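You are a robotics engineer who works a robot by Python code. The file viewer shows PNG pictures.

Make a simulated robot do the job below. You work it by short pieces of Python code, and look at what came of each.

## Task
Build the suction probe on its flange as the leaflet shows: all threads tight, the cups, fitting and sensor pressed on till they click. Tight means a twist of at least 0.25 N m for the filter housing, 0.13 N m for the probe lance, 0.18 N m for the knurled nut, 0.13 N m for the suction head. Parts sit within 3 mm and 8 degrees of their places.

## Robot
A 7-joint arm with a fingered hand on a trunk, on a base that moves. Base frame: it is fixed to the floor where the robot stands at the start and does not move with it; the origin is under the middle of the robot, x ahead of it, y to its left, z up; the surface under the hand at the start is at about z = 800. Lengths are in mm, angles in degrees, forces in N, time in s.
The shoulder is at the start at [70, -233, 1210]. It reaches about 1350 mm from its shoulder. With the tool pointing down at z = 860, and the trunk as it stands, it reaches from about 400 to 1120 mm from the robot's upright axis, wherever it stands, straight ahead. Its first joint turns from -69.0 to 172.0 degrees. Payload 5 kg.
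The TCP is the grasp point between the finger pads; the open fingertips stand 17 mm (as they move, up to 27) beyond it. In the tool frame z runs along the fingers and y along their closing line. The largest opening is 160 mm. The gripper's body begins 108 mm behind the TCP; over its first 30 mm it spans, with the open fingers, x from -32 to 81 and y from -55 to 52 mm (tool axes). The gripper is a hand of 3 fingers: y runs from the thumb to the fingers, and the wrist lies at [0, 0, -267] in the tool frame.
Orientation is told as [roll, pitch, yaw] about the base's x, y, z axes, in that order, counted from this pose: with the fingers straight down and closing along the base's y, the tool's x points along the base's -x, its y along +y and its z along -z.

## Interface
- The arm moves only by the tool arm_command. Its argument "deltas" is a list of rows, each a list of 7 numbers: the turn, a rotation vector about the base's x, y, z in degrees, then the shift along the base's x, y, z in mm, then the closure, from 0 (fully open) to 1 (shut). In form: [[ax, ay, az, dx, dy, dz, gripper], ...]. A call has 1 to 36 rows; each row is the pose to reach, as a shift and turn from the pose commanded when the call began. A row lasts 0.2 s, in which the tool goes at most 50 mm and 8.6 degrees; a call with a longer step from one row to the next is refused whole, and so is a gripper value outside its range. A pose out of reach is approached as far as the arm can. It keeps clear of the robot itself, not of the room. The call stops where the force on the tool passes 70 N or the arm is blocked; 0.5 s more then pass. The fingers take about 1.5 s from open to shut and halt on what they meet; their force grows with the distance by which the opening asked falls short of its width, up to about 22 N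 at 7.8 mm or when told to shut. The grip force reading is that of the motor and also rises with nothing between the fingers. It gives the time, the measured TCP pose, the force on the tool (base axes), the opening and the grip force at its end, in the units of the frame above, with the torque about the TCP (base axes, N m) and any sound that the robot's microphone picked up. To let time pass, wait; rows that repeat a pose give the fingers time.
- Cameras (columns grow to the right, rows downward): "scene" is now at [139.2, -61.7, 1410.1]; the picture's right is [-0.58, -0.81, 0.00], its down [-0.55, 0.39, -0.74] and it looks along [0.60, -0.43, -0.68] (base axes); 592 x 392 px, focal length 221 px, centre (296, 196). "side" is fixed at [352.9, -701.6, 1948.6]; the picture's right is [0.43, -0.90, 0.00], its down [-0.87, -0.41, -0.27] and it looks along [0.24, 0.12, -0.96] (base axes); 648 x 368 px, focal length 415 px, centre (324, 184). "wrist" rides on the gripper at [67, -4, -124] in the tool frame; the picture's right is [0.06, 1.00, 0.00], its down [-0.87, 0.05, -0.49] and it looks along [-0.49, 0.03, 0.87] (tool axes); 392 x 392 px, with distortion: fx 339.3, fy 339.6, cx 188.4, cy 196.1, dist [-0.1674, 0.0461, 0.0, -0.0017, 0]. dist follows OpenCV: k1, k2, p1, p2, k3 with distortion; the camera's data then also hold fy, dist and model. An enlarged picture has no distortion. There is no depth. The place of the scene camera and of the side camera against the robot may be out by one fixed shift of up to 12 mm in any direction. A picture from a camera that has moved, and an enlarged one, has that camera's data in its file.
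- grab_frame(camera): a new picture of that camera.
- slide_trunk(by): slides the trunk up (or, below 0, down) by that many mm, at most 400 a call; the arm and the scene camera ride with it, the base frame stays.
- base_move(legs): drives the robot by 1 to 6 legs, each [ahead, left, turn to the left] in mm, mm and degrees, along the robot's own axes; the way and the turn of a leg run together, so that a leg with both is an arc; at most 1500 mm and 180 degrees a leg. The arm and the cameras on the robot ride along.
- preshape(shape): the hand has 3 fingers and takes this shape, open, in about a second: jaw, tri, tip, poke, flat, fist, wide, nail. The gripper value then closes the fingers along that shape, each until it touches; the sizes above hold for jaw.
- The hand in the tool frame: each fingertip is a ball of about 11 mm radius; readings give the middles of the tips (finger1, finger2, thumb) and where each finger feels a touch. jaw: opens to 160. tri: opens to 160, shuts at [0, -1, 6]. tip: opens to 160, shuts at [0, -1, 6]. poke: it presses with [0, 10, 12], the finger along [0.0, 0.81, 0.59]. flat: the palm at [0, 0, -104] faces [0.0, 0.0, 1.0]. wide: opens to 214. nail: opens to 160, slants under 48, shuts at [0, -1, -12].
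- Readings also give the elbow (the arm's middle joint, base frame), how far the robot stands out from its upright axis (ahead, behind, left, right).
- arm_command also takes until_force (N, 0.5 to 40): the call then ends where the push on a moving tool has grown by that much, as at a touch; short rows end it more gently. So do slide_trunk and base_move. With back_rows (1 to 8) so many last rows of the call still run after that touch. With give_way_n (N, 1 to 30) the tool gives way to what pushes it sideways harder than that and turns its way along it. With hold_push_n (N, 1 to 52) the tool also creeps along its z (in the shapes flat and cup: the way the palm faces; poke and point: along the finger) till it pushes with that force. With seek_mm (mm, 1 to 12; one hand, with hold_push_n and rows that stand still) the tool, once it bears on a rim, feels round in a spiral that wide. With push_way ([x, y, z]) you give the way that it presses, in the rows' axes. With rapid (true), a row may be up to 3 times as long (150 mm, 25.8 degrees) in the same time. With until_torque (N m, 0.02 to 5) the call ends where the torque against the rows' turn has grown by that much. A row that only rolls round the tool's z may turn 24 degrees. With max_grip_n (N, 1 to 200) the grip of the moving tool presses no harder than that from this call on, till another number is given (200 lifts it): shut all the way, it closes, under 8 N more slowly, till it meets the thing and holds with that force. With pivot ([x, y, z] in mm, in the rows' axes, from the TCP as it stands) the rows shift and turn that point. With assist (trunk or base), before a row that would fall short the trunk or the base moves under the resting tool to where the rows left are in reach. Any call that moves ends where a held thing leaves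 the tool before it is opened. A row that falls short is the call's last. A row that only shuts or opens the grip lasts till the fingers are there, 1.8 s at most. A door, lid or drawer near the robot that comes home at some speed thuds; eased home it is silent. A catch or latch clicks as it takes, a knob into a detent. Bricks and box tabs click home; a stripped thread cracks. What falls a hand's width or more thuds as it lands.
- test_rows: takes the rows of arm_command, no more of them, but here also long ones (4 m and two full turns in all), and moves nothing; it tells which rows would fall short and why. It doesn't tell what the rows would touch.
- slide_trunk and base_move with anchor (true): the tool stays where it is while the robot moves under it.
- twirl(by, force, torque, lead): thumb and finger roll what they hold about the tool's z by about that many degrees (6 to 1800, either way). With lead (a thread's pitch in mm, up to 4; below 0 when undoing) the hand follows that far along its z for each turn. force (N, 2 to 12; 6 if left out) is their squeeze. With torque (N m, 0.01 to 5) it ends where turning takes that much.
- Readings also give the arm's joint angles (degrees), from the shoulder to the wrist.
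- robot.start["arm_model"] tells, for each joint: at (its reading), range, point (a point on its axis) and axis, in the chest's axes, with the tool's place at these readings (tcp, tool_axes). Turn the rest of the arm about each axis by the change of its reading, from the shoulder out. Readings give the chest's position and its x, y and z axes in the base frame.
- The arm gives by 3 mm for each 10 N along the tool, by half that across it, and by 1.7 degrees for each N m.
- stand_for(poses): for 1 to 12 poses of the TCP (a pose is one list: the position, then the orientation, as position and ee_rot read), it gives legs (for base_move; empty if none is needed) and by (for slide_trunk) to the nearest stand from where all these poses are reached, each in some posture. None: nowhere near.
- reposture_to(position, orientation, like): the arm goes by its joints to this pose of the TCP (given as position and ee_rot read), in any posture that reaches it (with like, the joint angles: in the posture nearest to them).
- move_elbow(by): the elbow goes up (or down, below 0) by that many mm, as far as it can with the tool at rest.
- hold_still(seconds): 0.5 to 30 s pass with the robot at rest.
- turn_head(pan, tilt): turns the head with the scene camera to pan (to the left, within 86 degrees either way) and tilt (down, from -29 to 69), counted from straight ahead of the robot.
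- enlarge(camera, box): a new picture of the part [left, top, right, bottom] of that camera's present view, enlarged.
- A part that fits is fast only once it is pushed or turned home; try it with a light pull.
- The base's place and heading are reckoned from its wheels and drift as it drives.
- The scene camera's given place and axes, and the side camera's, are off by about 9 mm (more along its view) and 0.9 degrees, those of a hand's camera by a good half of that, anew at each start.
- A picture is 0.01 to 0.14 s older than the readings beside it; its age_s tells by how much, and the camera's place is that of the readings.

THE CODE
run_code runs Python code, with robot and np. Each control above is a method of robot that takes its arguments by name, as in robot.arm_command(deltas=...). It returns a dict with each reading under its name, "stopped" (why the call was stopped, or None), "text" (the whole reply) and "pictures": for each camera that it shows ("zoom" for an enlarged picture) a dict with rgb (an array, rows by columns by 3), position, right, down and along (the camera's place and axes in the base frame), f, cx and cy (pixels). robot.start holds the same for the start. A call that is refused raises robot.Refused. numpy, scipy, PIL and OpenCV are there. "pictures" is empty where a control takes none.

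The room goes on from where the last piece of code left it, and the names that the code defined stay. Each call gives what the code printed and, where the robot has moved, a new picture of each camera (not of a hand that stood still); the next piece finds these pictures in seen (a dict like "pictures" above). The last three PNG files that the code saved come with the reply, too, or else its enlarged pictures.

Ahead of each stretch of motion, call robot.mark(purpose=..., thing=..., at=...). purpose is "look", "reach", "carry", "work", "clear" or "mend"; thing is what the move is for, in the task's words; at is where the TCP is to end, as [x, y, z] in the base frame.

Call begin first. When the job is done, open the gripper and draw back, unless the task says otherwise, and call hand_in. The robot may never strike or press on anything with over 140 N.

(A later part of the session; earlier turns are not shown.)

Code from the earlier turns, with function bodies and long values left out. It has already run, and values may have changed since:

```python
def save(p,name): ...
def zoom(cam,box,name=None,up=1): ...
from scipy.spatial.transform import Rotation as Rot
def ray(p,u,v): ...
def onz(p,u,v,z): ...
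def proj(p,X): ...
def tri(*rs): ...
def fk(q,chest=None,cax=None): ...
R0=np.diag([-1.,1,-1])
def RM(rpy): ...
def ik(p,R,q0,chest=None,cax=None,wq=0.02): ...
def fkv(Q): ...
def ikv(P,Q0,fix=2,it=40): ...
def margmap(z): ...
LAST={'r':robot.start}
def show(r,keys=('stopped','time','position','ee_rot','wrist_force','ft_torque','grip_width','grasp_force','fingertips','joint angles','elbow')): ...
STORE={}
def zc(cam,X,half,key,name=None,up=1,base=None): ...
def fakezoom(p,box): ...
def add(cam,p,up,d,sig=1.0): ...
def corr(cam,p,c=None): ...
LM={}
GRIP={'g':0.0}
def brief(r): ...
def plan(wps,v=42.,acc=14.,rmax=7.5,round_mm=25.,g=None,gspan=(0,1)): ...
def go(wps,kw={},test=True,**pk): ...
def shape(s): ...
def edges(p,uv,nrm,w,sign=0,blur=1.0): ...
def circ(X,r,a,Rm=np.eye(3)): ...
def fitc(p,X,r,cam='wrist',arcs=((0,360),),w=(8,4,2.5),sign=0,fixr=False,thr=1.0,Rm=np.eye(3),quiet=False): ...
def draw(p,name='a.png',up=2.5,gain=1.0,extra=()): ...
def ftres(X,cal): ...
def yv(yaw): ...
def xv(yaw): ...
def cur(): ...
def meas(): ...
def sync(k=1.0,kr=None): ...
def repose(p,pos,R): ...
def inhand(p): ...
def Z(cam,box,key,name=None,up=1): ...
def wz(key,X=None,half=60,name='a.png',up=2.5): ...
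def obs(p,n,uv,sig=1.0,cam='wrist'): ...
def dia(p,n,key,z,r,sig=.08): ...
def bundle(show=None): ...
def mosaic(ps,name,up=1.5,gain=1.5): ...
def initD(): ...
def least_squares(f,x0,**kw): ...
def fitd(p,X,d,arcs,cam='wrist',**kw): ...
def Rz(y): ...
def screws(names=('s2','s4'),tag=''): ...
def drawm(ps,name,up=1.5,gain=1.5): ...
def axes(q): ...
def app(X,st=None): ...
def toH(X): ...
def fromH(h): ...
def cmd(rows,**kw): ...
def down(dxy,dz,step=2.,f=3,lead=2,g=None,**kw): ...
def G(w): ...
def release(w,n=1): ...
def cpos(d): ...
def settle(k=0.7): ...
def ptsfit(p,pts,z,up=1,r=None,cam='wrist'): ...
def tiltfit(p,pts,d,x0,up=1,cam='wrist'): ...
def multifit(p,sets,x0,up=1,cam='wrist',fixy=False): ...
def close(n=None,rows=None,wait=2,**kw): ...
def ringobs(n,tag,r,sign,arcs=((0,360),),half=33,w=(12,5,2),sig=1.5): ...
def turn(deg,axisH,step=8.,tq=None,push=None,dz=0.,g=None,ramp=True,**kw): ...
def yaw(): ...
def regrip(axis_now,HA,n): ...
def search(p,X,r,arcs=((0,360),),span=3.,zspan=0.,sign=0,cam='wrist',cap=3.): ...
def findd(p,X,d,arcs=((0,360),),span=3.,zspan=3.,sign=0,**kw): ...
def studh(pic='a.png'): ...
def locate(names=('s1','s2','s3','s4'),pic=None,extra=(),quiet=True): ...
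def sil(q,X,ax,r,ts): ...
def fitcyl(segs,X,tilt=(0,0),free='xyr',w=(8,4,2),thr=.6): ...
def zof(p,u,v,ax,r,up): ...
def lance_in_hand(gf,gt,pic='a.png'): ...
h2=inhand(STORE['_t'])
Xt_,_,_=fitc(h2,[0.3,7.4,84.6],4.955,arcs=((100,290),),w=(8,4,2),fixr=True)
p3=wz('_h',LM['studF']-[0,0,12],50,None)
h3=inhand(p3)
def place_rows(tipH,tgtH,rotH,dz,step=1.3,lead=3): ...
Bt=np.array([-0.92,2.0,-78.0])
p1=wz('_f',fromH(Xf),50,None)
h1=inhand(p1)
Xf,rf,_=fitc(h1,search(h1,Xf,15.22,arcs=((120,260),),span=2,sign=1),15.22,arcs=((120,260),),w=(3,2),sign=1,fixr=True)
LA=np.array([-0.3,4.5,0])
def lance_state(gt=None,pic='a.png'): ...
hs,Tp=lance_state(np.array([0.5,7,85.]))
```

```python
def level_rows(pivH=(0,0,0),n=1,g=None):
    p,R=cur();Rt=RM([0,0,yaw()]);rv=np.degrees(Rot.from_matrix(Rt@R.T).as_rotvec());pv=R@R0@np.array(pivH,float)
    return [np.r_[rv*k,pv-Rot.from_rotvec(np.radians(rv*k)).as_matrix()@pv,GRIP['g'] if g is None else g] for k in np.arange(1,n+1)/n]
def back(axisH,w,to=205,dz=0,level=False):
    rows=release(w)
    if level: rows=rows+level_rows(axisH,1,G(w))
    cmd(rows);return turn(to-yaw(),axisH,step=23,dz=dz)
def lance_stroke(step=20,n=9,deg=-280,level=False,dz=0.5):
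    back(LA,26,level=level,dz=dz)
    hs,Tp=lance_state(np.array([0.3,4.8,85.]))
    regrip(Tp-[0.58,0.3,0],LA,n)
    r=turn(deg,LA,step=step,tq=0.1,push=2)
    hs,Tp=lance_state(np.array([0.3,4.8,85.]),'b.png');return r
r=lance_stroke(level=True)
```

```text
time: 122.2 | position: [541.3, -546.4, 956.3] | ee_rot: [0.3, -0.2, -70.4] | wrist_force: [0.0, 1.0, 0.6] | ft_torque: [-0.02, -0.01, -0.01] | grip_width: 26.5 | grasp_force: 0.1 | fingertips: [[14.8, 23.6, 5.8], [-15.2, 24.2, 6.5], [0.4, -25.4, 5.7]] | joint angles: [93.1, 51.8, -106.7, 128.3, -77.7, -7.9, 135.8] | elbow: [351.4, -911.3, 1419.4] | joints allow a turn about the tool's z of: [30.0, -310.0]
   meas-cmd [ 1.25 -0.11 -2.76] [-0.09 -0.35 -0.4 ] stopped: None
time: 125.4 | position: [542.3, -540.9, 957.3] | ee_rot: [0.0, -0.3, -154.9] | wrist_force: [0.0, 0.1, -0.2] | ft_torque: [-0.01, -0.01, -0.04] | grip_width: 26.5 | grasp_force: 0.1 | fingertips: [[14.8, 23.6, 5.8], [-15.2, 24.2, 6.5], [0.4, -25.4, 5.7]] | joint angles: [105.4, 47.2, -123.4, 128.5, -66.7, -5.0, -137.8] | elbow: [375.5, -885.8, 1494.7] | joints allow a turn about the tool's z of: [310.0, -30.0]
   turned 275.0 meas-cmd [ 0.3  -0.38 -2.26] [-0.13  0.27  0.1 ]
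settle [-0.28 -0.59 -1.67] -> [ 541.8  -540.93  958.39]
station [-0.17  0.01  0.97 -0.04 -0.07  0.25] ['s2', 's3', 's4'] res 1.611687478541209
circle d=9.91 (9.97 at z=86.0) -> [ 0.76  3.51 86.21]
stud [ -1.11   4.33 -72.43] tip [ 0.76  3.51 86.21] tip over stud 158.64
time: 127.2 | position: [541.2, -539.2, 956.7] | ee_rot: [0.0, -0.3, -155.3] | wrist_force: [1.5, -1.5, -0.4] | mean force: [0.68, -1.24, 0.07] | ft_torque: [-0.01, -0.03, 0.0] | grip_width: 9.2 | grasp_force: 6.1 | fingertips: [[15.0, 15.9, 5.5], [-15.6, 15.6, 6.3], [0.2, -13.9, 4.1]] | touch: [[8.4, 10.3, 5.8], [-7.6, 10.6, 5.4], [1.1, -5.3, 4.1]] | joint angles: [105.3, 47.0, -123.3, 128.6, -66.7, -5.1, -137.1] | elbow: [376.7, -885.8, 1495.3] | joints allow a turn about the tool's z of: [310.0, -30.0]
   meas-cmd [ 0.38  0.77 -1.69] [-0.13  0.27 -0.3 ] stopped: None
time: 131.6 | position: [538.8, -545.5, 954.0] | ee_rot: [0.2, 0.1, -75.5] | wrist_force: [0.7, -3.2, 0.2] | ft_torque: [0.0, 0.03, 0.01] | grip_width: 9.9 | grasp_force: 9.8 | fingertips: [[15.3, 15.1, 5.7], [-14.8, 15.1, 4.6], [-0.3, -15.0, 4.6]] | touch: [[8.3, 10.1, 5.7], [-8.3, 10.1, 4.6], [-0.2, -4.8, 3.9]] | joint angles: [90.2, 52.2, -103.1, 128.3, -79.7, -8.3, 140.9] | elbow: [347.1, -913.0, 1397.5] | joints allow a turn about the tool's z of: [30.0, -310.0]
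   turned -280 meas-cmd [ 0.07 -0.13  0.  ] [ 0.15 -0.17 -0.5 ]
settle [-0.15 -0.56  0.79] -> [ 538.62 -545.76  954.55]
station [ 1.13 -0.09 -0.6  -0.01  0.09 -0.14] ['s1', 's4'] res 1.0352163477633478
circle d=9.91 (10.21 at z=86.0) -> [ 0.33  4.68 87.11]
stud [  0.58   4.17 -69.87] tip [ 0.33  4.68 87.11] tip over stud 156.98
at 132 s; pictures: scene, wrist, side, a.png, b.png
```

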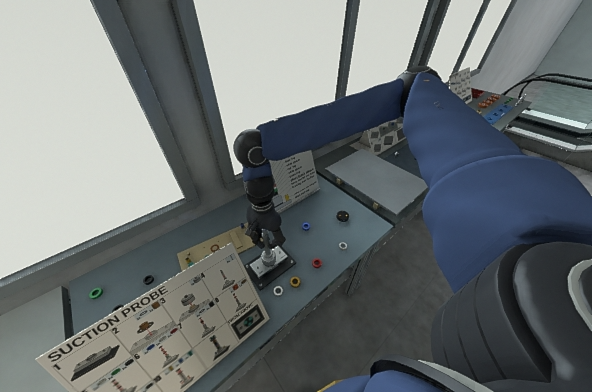

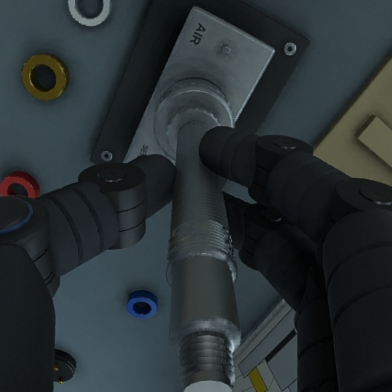

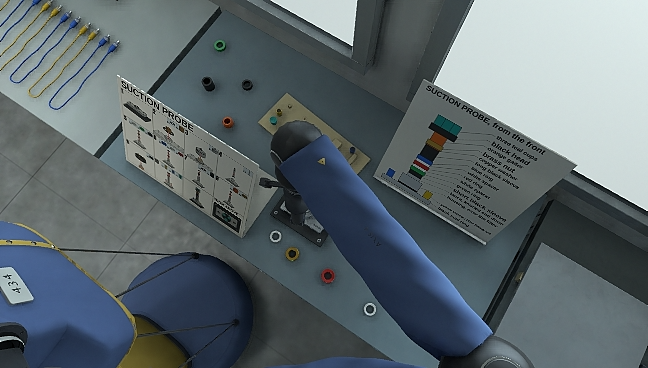

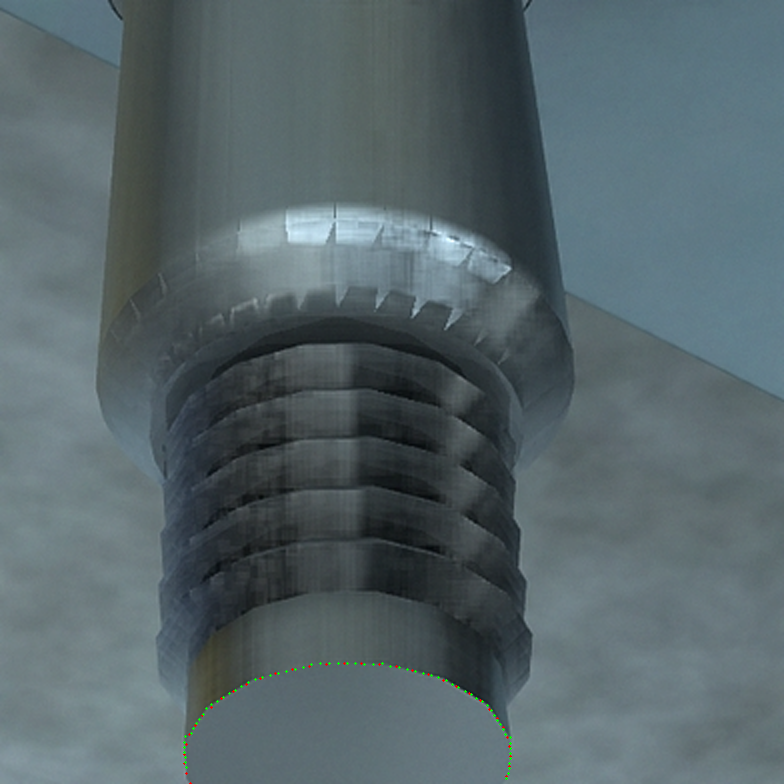

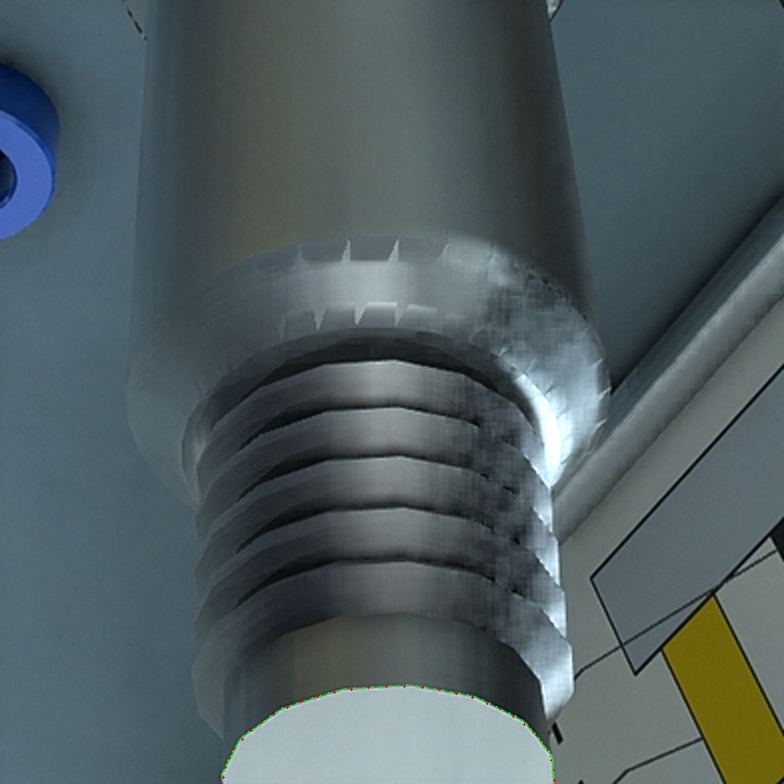

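```python
r=lance_stroke(dz=4.5)
if not r['stopped']: r=lance_stroke(dz=2)
```

```text
time: 132.8 | position: [538.3, -544.8, 953.3] | ee_rot: [0.2, 0.1, -75.1] | wrist_force: [-0.7, 0.1, 0.0] | mean force: [0.41, -1.67, 0.09] | ft_torque: [0.01, -0.01, -0.01] | grip_width: 27.3 | grasp_force: 0.0 | fingertips: [[15.0, 23.3, 6.5], [-14.1, 24.2, 6.0], [-0.3, -24.9, 4.1]] | joint angles: [90.1, 52.1, -103.2, 128.2, -79.6, -8.3, 140.5] | elbow: [347.1, -913.0, 1397.5] | joints allow a turn about the tool's z of: [30.0, -310.0]
   meas-cmd [-0.32  0.96 -1.25] [ 0.15 -0.17 -0.1 ] stopped: None
time: 136.2 | position: [541.1, -539.4, 958.2] | ee_rot: [0.0, -0.3, -155.2] | wrist_force: [0.2, 0.1, -0.2] | ft_torque: [0.0, 0.01, 0.01] | grip_width: 27.3 | grasp_force: 0.0 | fingertips: [[15.0, 23.3, 6.5], [-14.1, 24.2, 6.0], [-0.3, -24.9, 4.1]] | joint angles: [103.5, 47.9, -120.2, 128.7, -69.0, -5.2, -137.4] | elbow: [374.4, -890.2, 1481.9] | joints allow a turn about the tool's z of: [310.0, -30.0]
   turned 280.0 meas-cmd [ 0.38  0.96 -0.85] [-0.13  0.27 -0.2 ]
settle [ 0.06  0.72 -0.37] -> [ 540.76 -539.86  958.79]
station [-0.24 -0.5   0.06  0.01 -0.04  0.11] ['s2', 's3'] res 0.8841540918731425
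circle d=9.91 (9.88 at z=84.0) -> [ 0.67  5.54 83.87]
stud [ -0.52   5.88 -73.3 ] tip [ 0.67  5.54 83.87] tip over stud 157.17
time: 138.0 | position: [541.2, -540.0, 958.4] | ee_rot: [0.0, -0.3, -155.5] | wrist_force: [-0.2, -1.5, -0.1] | mean force: [-0.05, -1.0, -0.04] | ft_torque: [-0.01, 0.0, -0.02] | grip_width: 7.5 | grasp_force: 6.1 | fingertips: [[15.8, 17.0, 6.2], [-15.0, 14.4, 5.7], [-0.8, -14.2, 5.0]] | touch: [[8.7, 10.9, 6.2], [-8.0, 11.5, 6.3], [0.2, -5.5, 5.3]] | joint angles: [103.6, 47.9, -120.2, 128.7, -69.1, -5.2, -137.1] | elbow: [370.9, -889.4, 1480.3] | joints allow a turn about the tool's z of: [310.0, -30.0]
   meas-cmd [ 0.49  0.69 -0.39] [-0.13  0.27 -0.5 ] stopped: None
time: 142.6 | position: [538.8, -546.5, 956.3] | ee_rot: [0.0, 0.1, -75.7] | wrist_force: [-0.6, -2.8, 1.4] | ft_torque: [0.03, -0.02, 0.01] | grip_width: 6.4 | grasp_force: 8.9 | fingertips: [[14.6, 15.6, 6.1], [-14.4, 14.4, 6.4], [-0.8, -14.2, 5.0]] | touch: [[9.3, 10.4, 6.1], [-8.5, 10.3, 6.0], [0.7, -4.9, 5.0]] | joint angles: [88.9, 52.4, -100.9, 128.3, -81.3, -8.1, 141.1] | elbow: [345.2, -917.4, 1391.6] | joints allow a turn about the tool's z of: [30.0, -310.0]
   turned -280 meas-cmd [ 0.18 -0.4   0.  ] [ 0.1   0.03 -0.7 ]
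settle [-0.26 -0.29  0.96] -> [ 538.43 -546.3   956.97]
station [ 0.73  0.37 -0.07  0.03 -0.1   0.36] ['s1', 's4'] res 2.2605102741483543
circle d=9.91 (9.62 at z=85.0) -> [-0.34  4.77 83.82]
stud [ -0.5    5.17 -72.02] tip [-0.34  4.77 83.82] tip over stud 155.84
time: 143.8 | position: [538.9, -545.6, 956.5] | ee_rot: [0.1, 0.1, -75.4] | wrist_force: [-0.2, 0.2, -0.5] | mean force: [0.02, -1.23, 0.91] | ft_torque: [-0.02, 0.02, -0.01] | grip_width: 24.6 | grasp_force: 0.1 | fingertips: [[14.7, 23.5, 5.6], [-14.6, 24.7, 7.5], [0.0, -24.7, 4.3]] | joint angles: [88.9, 52.4, -100.9, 128.3, -81.2, -8.1, 140.7] | elbow: [345.2, -917.4, 1391.6] | joints allow a turn about the tool's z of: [30.0, -310.0]
   meas-cmd [ 0.47  0.7  -0.47] [ 0.12 -0.07 -0.4 ] stopped: None
time: 147.7 | position: [541.5, -540.7, 958.5] | ee_rot: [-0.1, -0.2, -155.3] | wrist_force: [-0.4, 1.2, -0.2] | ft_torque: [-0.02, 0.01, 0.0] | grip_width: 24.6 | grasp_force: 0.1 | fingertips: [[14.7, 23.5, 5.6], [-14.7, 23.3, 6.7], [0.0, -24.7, 4.3]] | joint angles: [87.5, 51.7, -98.7, 128.0, -82.8, -7.8, -138.9] | elbow: [351.7, -910.2, 1382.3] | joints allow a turn about the tool's z of: [310.0, -30.0]
   turned 280.0 meas-cmd [ 0.97  0.19 -0.47] [ 0.01  0.22 -0.3 ]
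settle [ 0.5   0.65 -0.31] -> [ 540.88 -540.44  958.75]
station [-0.03 -0.18 -0.41 -0.02 -0.02  0.1 ] ['s2', 's3', 's4'] res 1.1669360127282289
circle d=9.91 (9.54 at z=85.0) -> [-1.73  3.64 83.47]
stud [ -0.8    5.02 -73.87] tip [-1.73  3.64 83.47] tip over stud 157.35
time: 149.4 | position: [542.2, -537.5, 956.9] | ee_rot: [-0.1, -0.2, -155.3] | wrist_force: [1.2, 0.7, 0.0] | mean force: [0.65, -1.2, 0.35] | ft_torque: [-0.03, -0.01, -0.03] | grip_width: 8.2 | grasp_force: 6.5 | fingertips: [[14.7, 12.1, 6.3], [-14.4, 18.5, 6.4], [-0.1, -13.0, 4.4]] | touch: [[7.3, 9.2, 6.9], [-8.9, 13.7, 5.9], [-0.6, -4.5, 4.4]] | joint angles: [88.6, 51.3, -100.2, 127.9, -81.9, -7.7, -138.6] | elbow: [356.8, -906.7, 1388.7] | joints allow a turn about the tool's z of: [310.0, -30.0]
   meas-cmd [-0.01  1.04 -1.85] [ 0.01  0.22 -0.3 ] stopped: None
time: 153.9 | position: [538.6, -542.9, 955.8] | ee_rot: [-0.2, 0.2, -75.5] | wrist_force: [-5.8, 2.0, 1.2] | ft_torque: [0.0, 0.03, 0.06] | grip_width: 8.0 | grasp_force: 8.9 | fingertips: [[14.7, 10.2, 5.7], [-14.5, 17.4, 4.8], [0.7, -13.9, 4.0]] | touch: [[8.4, 7.2, 5.9], [-8.7, 12.4, 4.9], [-0.1, -4.7, 4.8]] | joint angles: [83.9, 52.6, -94.4, 127.9, -85.0, -8.7, 140.6] | elbow: [344.8, -918.3, 1361.7] | joints allow a turn about the tool's z of: [30.0, -310.0]
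   turned -280 meas-cmd [-1.52  1.04  0.  ] [ 0.14  0.24 -0.5 ]
settle [-1.78 -0.08  0.17] -> [ 538.87 -544.    955.92]
station [-0.07 -0.17 -0.5   0.03 -0.07  0.2 ] ['s1', 's4'] res 1.2987301307074215
circle d=9.91 (9.76 at z=84.0) -> [ 2.16  4.47 83.39]
stud [  2.26   5.02 -71.06] tip [ 2.16  4.47 83.39] tip over stud 154.45
at 154 s; pictures: scene, wrist, side, a.png, b.png
```

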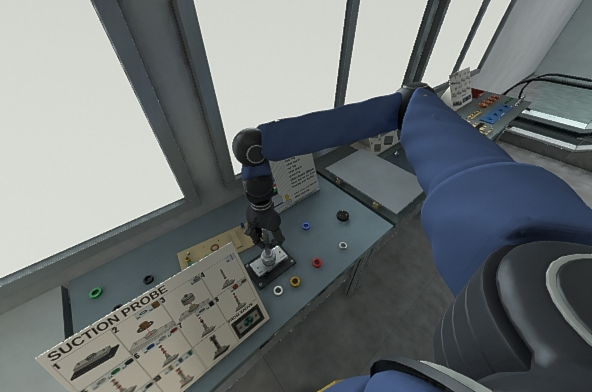

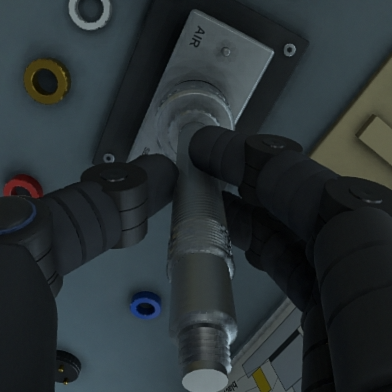

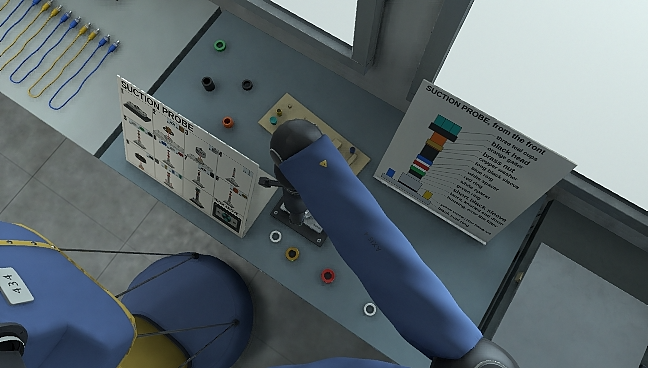

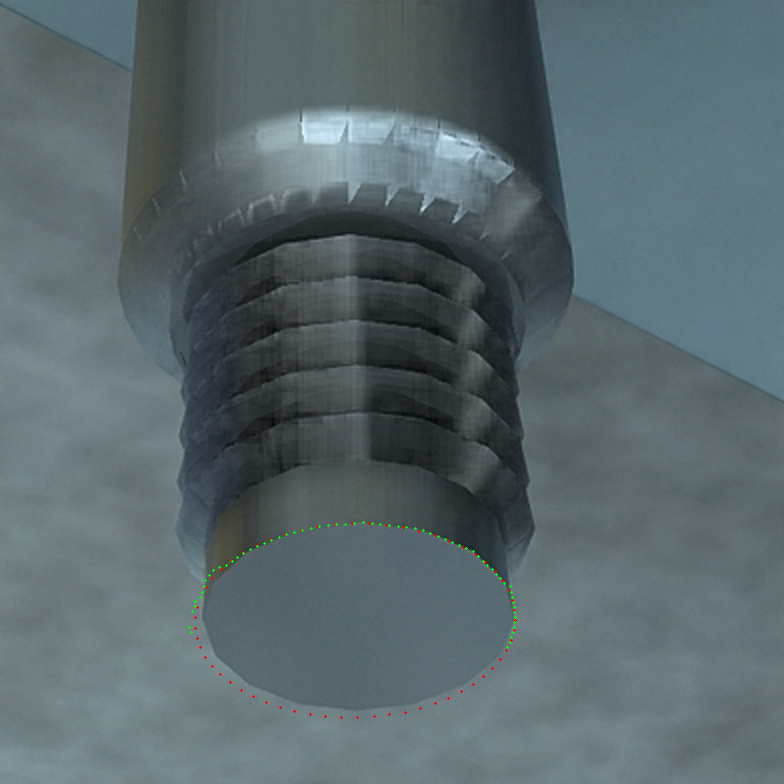

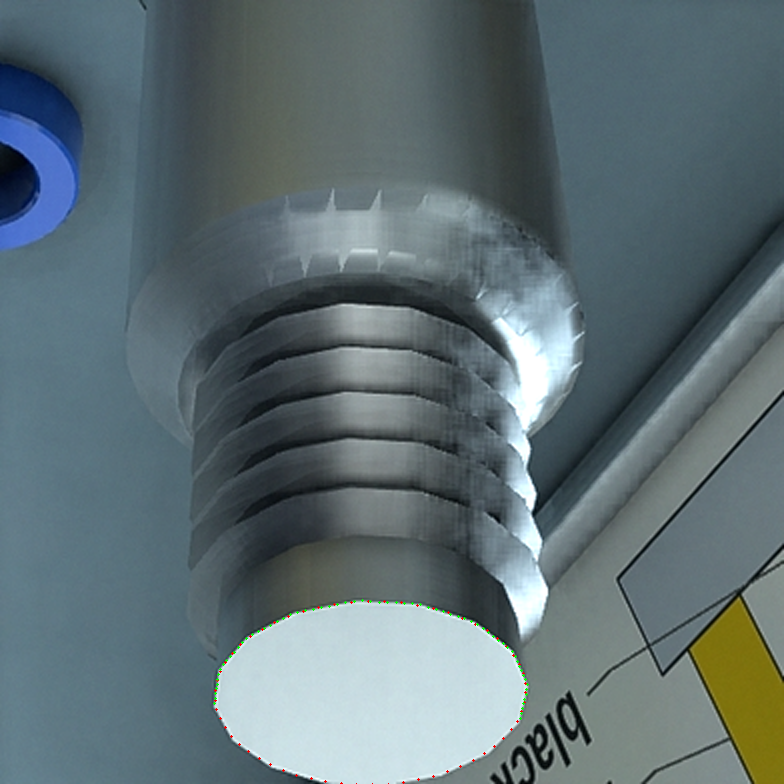

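```python
def lance_stroke(step=20,n=9,deg=-280,dz=1.5,tq=0.1):
    back(LA2,26,dz=dz)
    hs,Tp=lance_state(np.array([0.3,4.8,83.5]))
    a1=hs[:2]+[0.5,0.25];a2=Tp[:2]-[0.58,0.3]
    a=(a1+a2)/2 if np.linalg.norm(a1-a2)<1.2 else a1
    regrip(a,LA,n)
    r=turn(deg,LA,step=step,tq=tq,push=2)
    hs,Tp=lance_state(np.array([0.3,4.8,83.5]),'b.png');LA2[:2]=(hs[:2]+Tp[:2])/2;return r
LA2=np.array([2.2,4.7,0])
r=lance_stroke()
if not r['stopped']: r=lance_stroke(step=14,n=8)
```

```text
time: 156.1 | position: [538.3, -543.8, 955.8] | ee_rot: [-0.2, 0.4, -75.7] | wrist_force: [-0.6, 0.7, -1.3] | mean force: [-0.78, 1.1, 0.82] | ft_torque: [-0.02, 0.02, 0.01] | grip_width: 26.3 | grasp_force: 0.1 | fingertips: [[15.0, 23.9, 5.9], [-14.8, 24.4, 6.1], [0.0, -24.8, 5.7]] | joint angles: [83.8, 52.8, -94.4, 128.1, -85.0, -8.5, 140.8] | elbow: [343.9, -913.9, 1362.2] | joints allow a turn about the tool's z of: [30.0, -310.0]
   meas-cmd [-0.57  0.2  -0.12] [ 0.34  0.29 -0.7 ] stopped: None
time: 159.5 | position: [545.9, -538.6, 958.5] | ee_rot: [0.2, -0.1, -155.2] | wrist_force: [-1.0, 0.2, 0.8] | ft_torque: [-0.04, 0.0, 0.01] | grip_width: 26.0 | grasp_force: 0.1 | fingertips: [[15.0, 23.9, 5.9], [-14.8, 24.4, 6.1], [0.0, -24.8, 5.7]] | joint angles: [98.8, 49.2, -114.1, 127.9, -73.0, -6.3, -138.2] | elbow: [366.6, -897.1, 1450.2] | joints allow a turn about the tool's z of: [310.0, -30.0]
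   turned 280.0 meas-cmd [1.91 1.12 1.08] [-0.22  0.01 -0.2 ]
settle [1.41 1.28 0.88] -> [ 544.98 -538.83  958.03]
station [ 1.48 -0.91 -0.83  0.04  0.01  0.19] ['s2', 's3'] res 1.3387249976128335
circle d=9.91 (10.04 at z=80.5) -> [ 5.62  3.35 81.07]
stud [  4.72   3.16 -73.1 ] tip [ 5.62  3.35 81.07] tip over stud 154.17
time: 161.0 | position: [540.7, -541.1, 958.8] | ee_rot: [0.1, -0.2, -155.3] | wrist_force: [-1.0, 0.7, 0.1] | mean force: [0.33, -0.16, -0.31] | ft_torque: [0.0, 0.01, 0.02] | grip_width: 8.3 | grasp_force: 5.8 | fingertips: [[14.9, 17.2, 5.5], [-15.6, 14.4, 5.8], [-0.6, -15.2, 4.8]] | touch: [[8.6, 11.8, 6.0], [-7.8, 9.4, 5.5], [0.2, -5.2, 4.3]] | joint angles: [98.7, 49.6, -114.1, 128.5, -73.2, -6.5, -137.9] | elbow: [365.7, -899.0, 1447.6] | joints allow a turn about the tool's z of: [310.0, -30.0]
   meas-cmd [ 1.18 -1.13  0.77] [-0.17  0.14 -0.3 ] stopped: None
time: 165.5 | position: [539.1, -546.4, 955.4] | ee_rot: [0.3, 0.1, -75.6] | wrist_force: [-0.1, -1.4, 4.1] | ft_torque: [-0.05, -0.03, -0.02] | grip_width: 6.9 | grasp_force: 8.4 | fingertips: [[15.1, 16.5, 5.6], [-14.8, 12.9, 5.6], [-0.6, -13.8, 5.1]] | touch: [[8.8, 12.2, 5.8], [-8.0, 9.0, 6.3], [1.0, -5.1, 5.3]] | joint angles: [85.1, 52.9, -96.3, 128.1, -83.6, -9.1, 140.5] | elbow: [341.2, -915.3, 1370.8] | joints allow a turn about the tool's z of: [30.0, -310.0]
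   turned -280 meas-cmd [ 1.68 -1.03  0.  ] [ 0.17 -0.26 -0.6 ]
settle [ 1.4  -1.58  0.74] -> [ 538.4  -546.48  955.92]
station [ 1.32  0.28 -0.38 -0.02  0.09 -0.11] ['s1', 's4'] res 0.8750227168785424
circle d=9.91 (9.72 at z=82.5) -> [-0.48  5.34 81.7 ]
stud [ -0.51   4.33 -71.25] tip [-0.48  5.34 81.7 ] tip over stud 152.94
time: 167.0 | position: [539.3, -546.9, 955.0] | ee_rot: [0.3, 0.2, -75.6] | wrist_force: [1.3, 0.1, -0.3] | mean force: [-0.5, 0.2, 0.76] | ft_torque: [0.02, 0.0, 0.01] | grip_width: 25.6 | grasp_force: 0.1 | fingertips: [[15.1, 25.5, 5.8], [-14.9, 23.8, 7.1], [0.4, -25.8, 5.4]] | joint angles: [85.0, 53.0, -96.3, 128.1, -83.6, -9.1, 140.4] | elbow: [341.2, -915.3, 1370.8] | joints allow a turn about the tool's z of: [30.0, -310.0]
   meas-cmd [ 0.9  -0.42 -0.92] [ 0.27 -0.24 -0.6 ] stopped: None
time: 170.5 | position: [540.5, -539.6, 957.5] | ee_rot: [0.1, -0.2, -155.3] | wrist_force: [-0.3, 0.2, 0.0] | ft_torque: [-0.02, -0.04, 0.0] | grip_width: 25.6 | grasp_force: 0.1 | fingertips: [[15.6, 23.8, 6.3], [-14.9, 23.8, 7.1], [0.4, -25.8, 5.4]] | joint angles: [101.4, 48.7, -117.3, 128.7, -71.0, -5.9, -137.5] | elbow: [368.2, -895.1, 1468.9] | joints allow a turn about the tool's z of: [310.0, -30.0]
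   turned 280.0 meas-cmd [0.05 0.98 0.08] [-0.17  0.14 -0.3 ]
settle [-0.59  1.13  0.43] -> [ 540.04 -539.78  957.72]
station [ 0.41 -0.64 -0.76  0.03 -0.    0.07] ['s2', 's3'] res 0.5432064042436954
circle d=9.91 (9.75 at z=85.5) -> [-6.46  4.94 84.85]
stud [ -0.52   5.53 -72.87] tip [-6.46  4.94 84.85] tip over stud 157.72
time: 172.2 | position: [540.5, -540.5, 955.9] | ee_rot: [0.1, 0.0, -155.5] | wrist_force: [0.3, 1.3, 0.2] | mean force: [0.18, -0.11, -0.02] | ft_torque: [0.03, -0.01, 0.04] | grip_width: 8.8 | grasp_force: 8.0 | fingertips: [[15.2, 16.1, 6.8], [-15.2, 13.3, 6.1], [-0.6, -15.7, 6.1]] | touch: [[8.3, 10.2, 6.3], [-7.4, 9.7, 6.5], [-0.5, -6.0, 4.9]] | joint angles: [101.3, 48.8, -117.4, 128.6, -71.0, -5.9, -137.5] | elbow: [366.7, -894.3, 1464.2] | joints allow a turn about the tool's z of: [310.0, -30.0]
   meas-cmd [ 0.17  0.56 -1.82] [-0.09 -0.04 -0.5 ] stopped: None
time: 174.8 | position: [548.3, -546.7, 953.0] | ee_rot: [0.3, -0.2, 86.5] | wrist_force: [0.5, -0.8, 2.2] | ft_torque: [0.0, 0.0, 0.0] | grip_width: 9.5 | grasp_force: 8.4 | fingertips: [[14.7, 12.3, 4.7], [-15.3, 17.0, 5.8], [0.2, -13.9, 3.7]] | touch: [[7.1, 8.9, 5.0], [-9.3, 11.2, 5.3], [-1.1, -5.3, 4.7]] | joint angles: [94.7, 51.0, -108.7, 127.0, -76.2, -6.5, -21.9] | elbow: [356.7, -907.7, 1418.8] | joints allow a turn about the tool's z of: [190.0, -150.0] | stopped in row 10: the torque grew by the amount asked; the commanded pose is now the measured one
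   turned -118.5 meas-cmd [ 1.29 -1.71  0.  ] [0.22 0.29 0.  ]
settle [ 0.9  -1.54  0.14] -> [ 547.64 -546.07  953.1 ]
station [ 0.02 -0.05 -0.03  0.    0.   -0.  ] ['s4'] res 0.007762312087076377
circle d=9.91 (10.02 at z=80.5) -> [ 3.75  5.35 81.  ]
stud [  1.44   3.75 -67.93] tip [ 3.75  5.35 81.  ] tip over stud 148.92
at 175 s; pictures: scene, wrist, side, a.png, b.png
```

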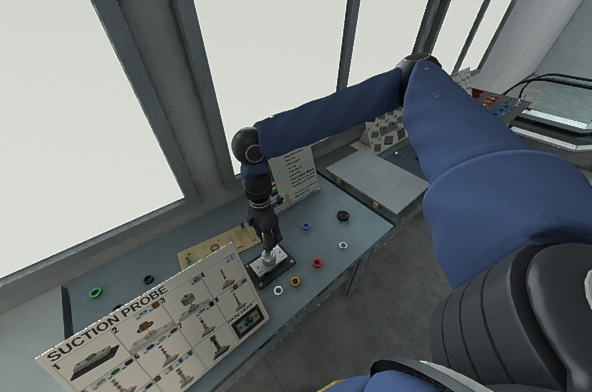

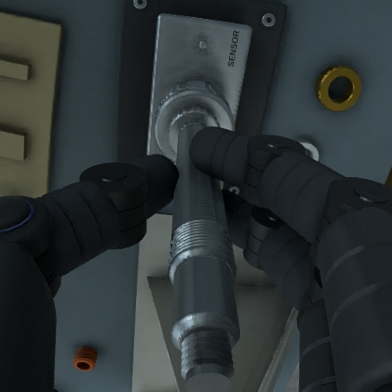

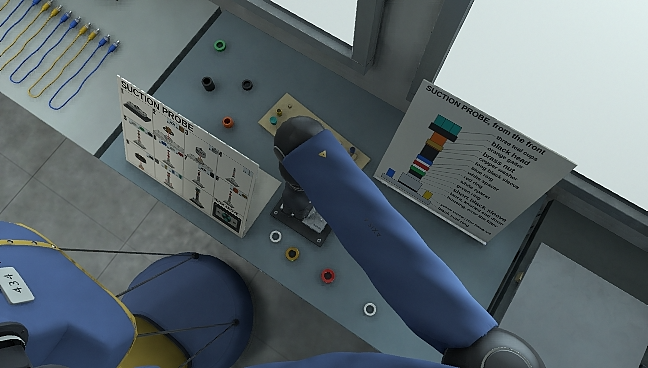

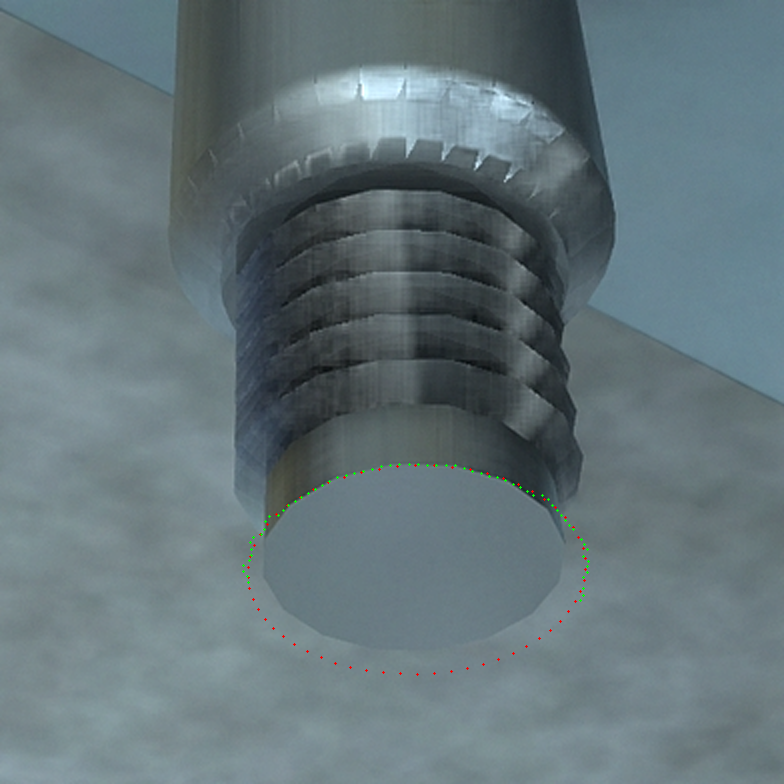

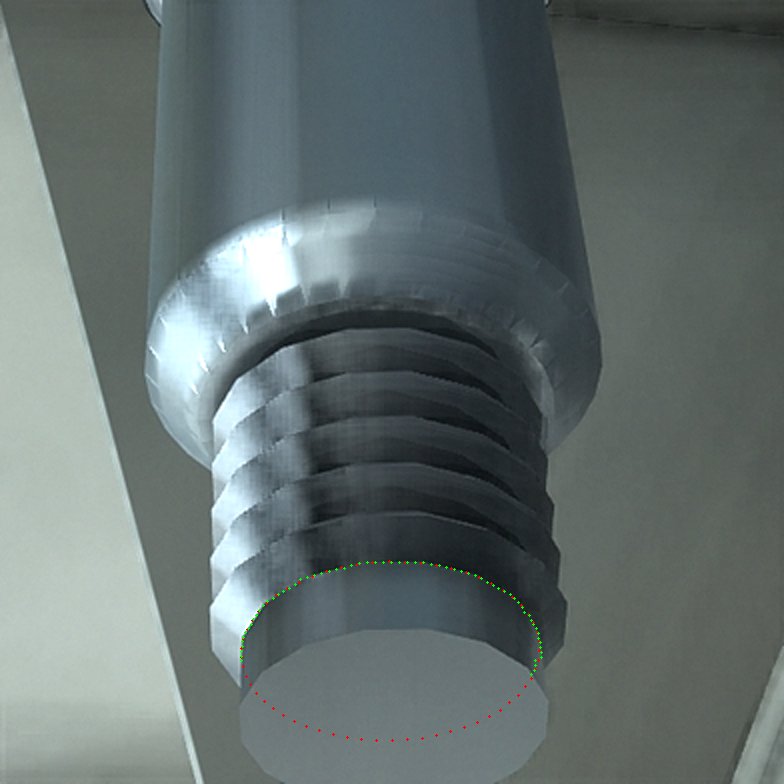

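```python
LAt=np.array([1.2,4.5,0])
r=turn(-60,LAt,step=2.5,tq=0.17,ramp=False,max_grip_n=14)
zc('scene',[543,-548,885],20,'sc28','b.png',2)
```

```text
time: 178.7 | position: [547.4, -547.4, 954.0] | ee_rot: [0.3, -0.2, 64.5] | wrist_force: [1.6, 1.1, 0.8] | ft_torque: [-0.01, 0.04, 0.14] | grip_width: 8.6 | grasp_force: 13.8 | fingertips: [[15.0, 11.4, 5.2], [-15.3, 17.0, 5.8], [0.2, -13.9, 3.7]] | touch: [[8.1, 7.6, 4.7], [-10.4, 10.6, 6.9], [-0.4, -4.2, 3.8]] | joint angles: [100.4, 49.9, -116.2, 127.4, -71.4, -5.3, 0.5] | elbow: [360.7, -901.1, 1455.6] | joints allow a turn about the tool's z of: [170.0, -170.0] | stopped in row 10: the torque grew by the amount asked; the commanded pose is now the measured one
   turned -22.0 meas-cmd [0.63 0.22 0.  ] [0.31 0.18 0.  ]
at 179 s; pictures: scene, wrist, side, b.png
```

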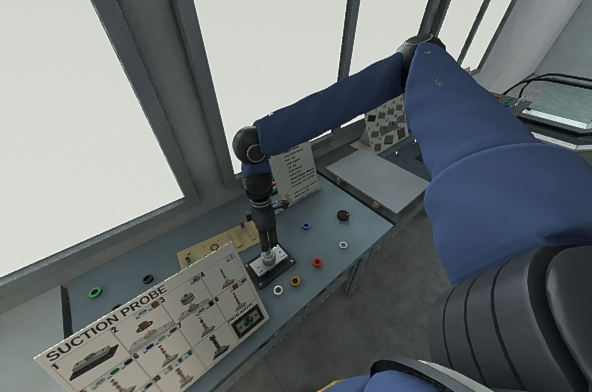

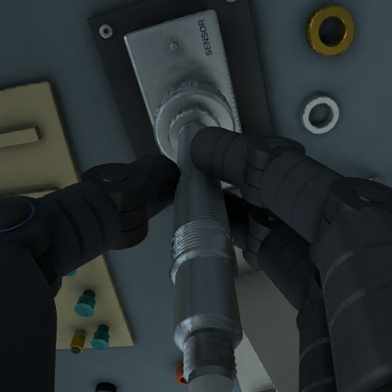

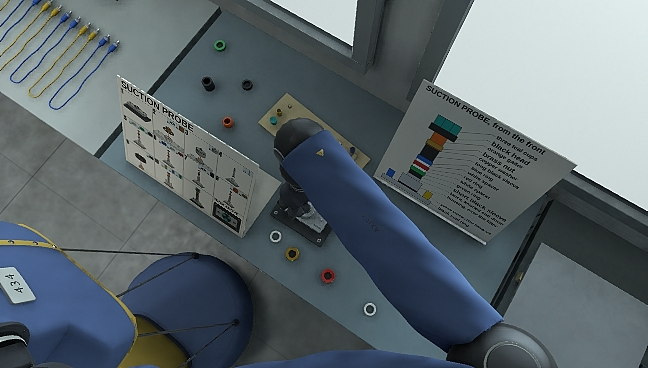

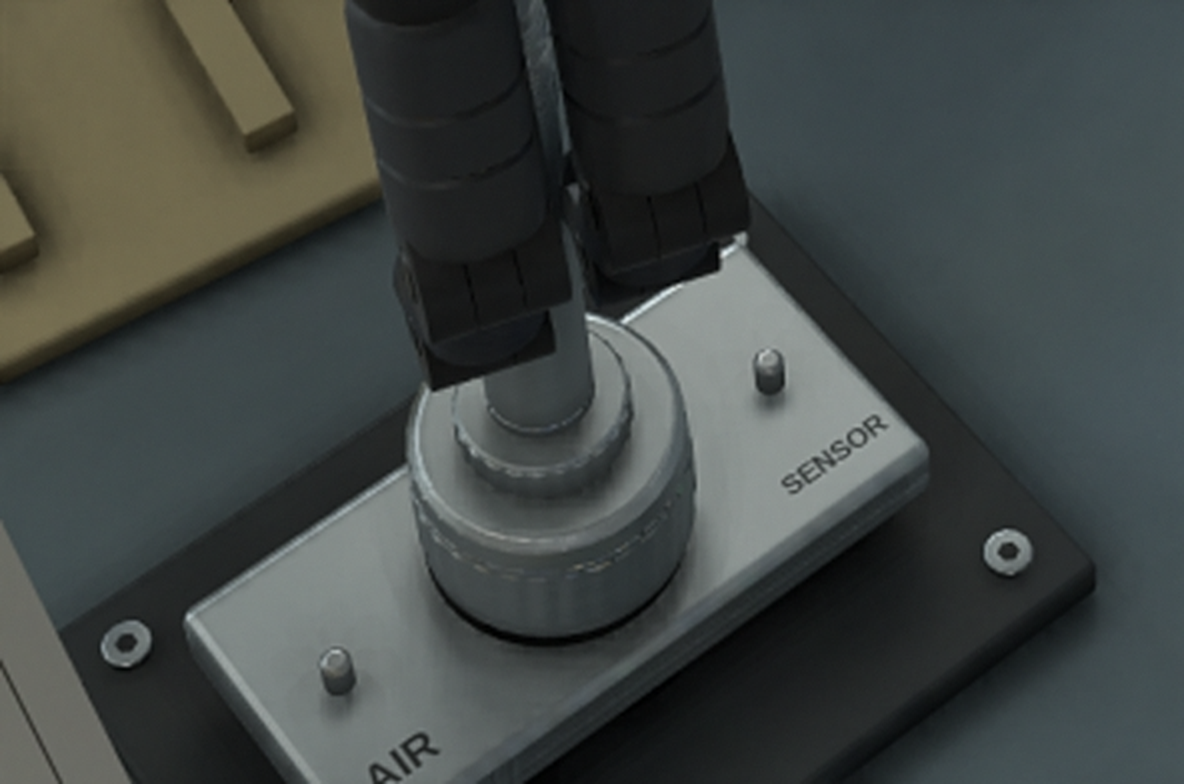

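```python
def tq_now(n=1):
    r=LAST['r'];return r['ft_torque'][2]
r=turn(-6,LAt,step=2,ramp=False)
```

```text
time: 179.7 | position: [545.1, -548.0, 953.5] | ee_rot: [0.2, -0.3, 58.8] | wrist_force: [2.2, -1.5, 1.0] | ft_torque: [0.02, 0.02, 0.22] | grip_width: 8.6 | grasp_force: 13.9 | fingertips: [[14.6, 10.6, 4.7], [-15.3, 17.0, 5.8], [0.2, -13.9, 3.7]] | touch: [[7.6, 7.7, 4.6], [-10.1, 11.9, 5.8], [-1.6, -4.7, 3.7]] | joint angles: [100.1, 50.0, -115.7, 127.6, -71.8, -5.7, 6.4] | elbow: [361.9, -902.1, 1453.7] | joints allow a turn about the tool's z of: [160.0, -180.0]
   turned -6 meas-cmd [-1.33 -0.03 -0.5 ] [0.36 0.01 0.3 ]
at 180 s; pictures: scene, wrist, side
```

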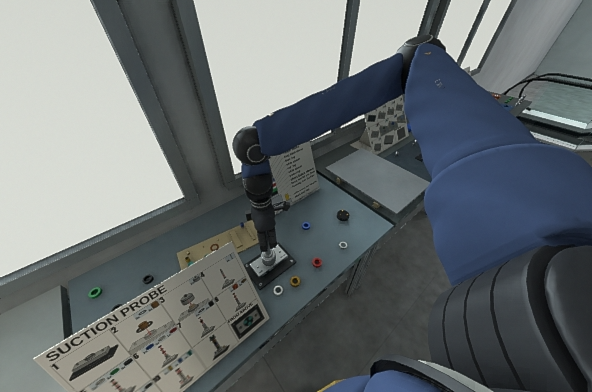

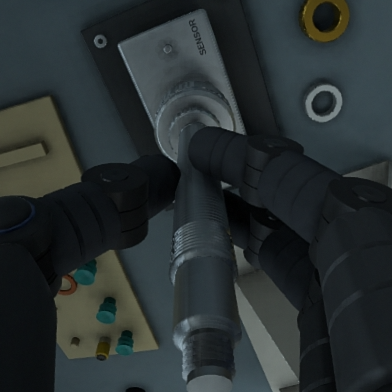

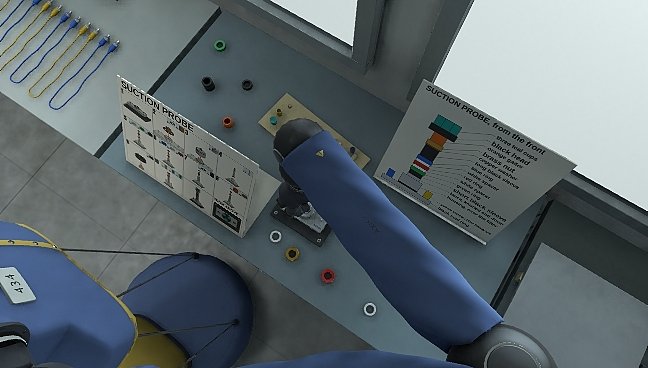

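```python
robot.mark(purpose='clear',thing='probe lance',at=[620,-540,960])
r=cmd(release(48))
LM['tip']=LM['studF']+[0,0,152.2]
locate();print('tip expected in hand',toH(app(LM['tip'])))
p2=wz('_t',LM['tip'],55,None);draw(inhand(p2),'a.png',2,1.6)
A=app(LM['tip']);A[2]=cur()[0][2]
T=LM['short']-2.5*yv(0);T[2]=865
robot.mark(purpose='reach',thing='short black sleeve',at=[T[0],T[1],818])
r=go([(A+[0,0,2],4),(A+[70,4,4],3),((700,-480,955),0),((790,-280,910),0),(T,0)],round_mm=14,v=38)
settle()
p=wz('w30',LM['short'],50,'b.png')
zc('scene',[543,-548,950],45,'sc30','c.png',2)
```

```text
time: 181.1 | position: [545.2, -547.9, 953.7] | ee_rot: [0.3, -0.2, 58.2] | wrist_force: [-0.6, 0.3, 0.2] | mean force: [0.3, -0.87, 0.44] | ft_torque: [-0.02, 0.01, 0.02] | grip_width: 48.7 | grasp_force: 0.0 | fingertips: [[15.0, 35.0, 6.2], [-15.6, 34.2, 7.2], [0.7, -35.7, 4.4]] | joint angles: [100.1, 50.1, -115.7, 127.5, -71.8, -5.6, 6.8] | elbow: [361.9, -902.1, 1453.7] | joints allow a turn about the tool's z of: [160.0, -180.0]
   meas-cmd [-1.23  0.07 -0.3 ] [ 0.33  0.15 -0.3 ] stopped: None
station [-0.44  0.19 -0.17 -0.02 -0.04  0.06] ['s1', 's3'] res 0.6105995731451609
tip expected in hand [ 1.55  4.46 83.1 ]
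time: 186.6 | position: [818.6, -200.8, 862.5] | ee_rot: [0.3, 0.0, -0.2] | wrist_force: [0.7, 0.0, 0.3] | ft_torque: [0.02, 0.02, 0.01] | grip_width: 48.3 | grasp_force: 0.0 | fingertips: [[15.1, 33.8, 6.1], [-15.6, 34.2, 7.2], [0.7, -35.7, 4.4]] | joint angles: [89.9, 4.2, -112.8, 79.8, -67.3, 3.6, 66.6] | elbow: [609.3, -534.2, 1387.0] | joints allow a turn about the tool's z of: [110.0, -260.0]
   meas-cmd [-0.91  0.94 -2.5 ] [ 0.3 -0.  -0.2] stopped: None
settle [-0.65  0.72 -2.29] -> [ 819.06 -201.24  863.4 ]
at 187 s; pictures: scene, wrist, side, a.png, b.png, c.png
```

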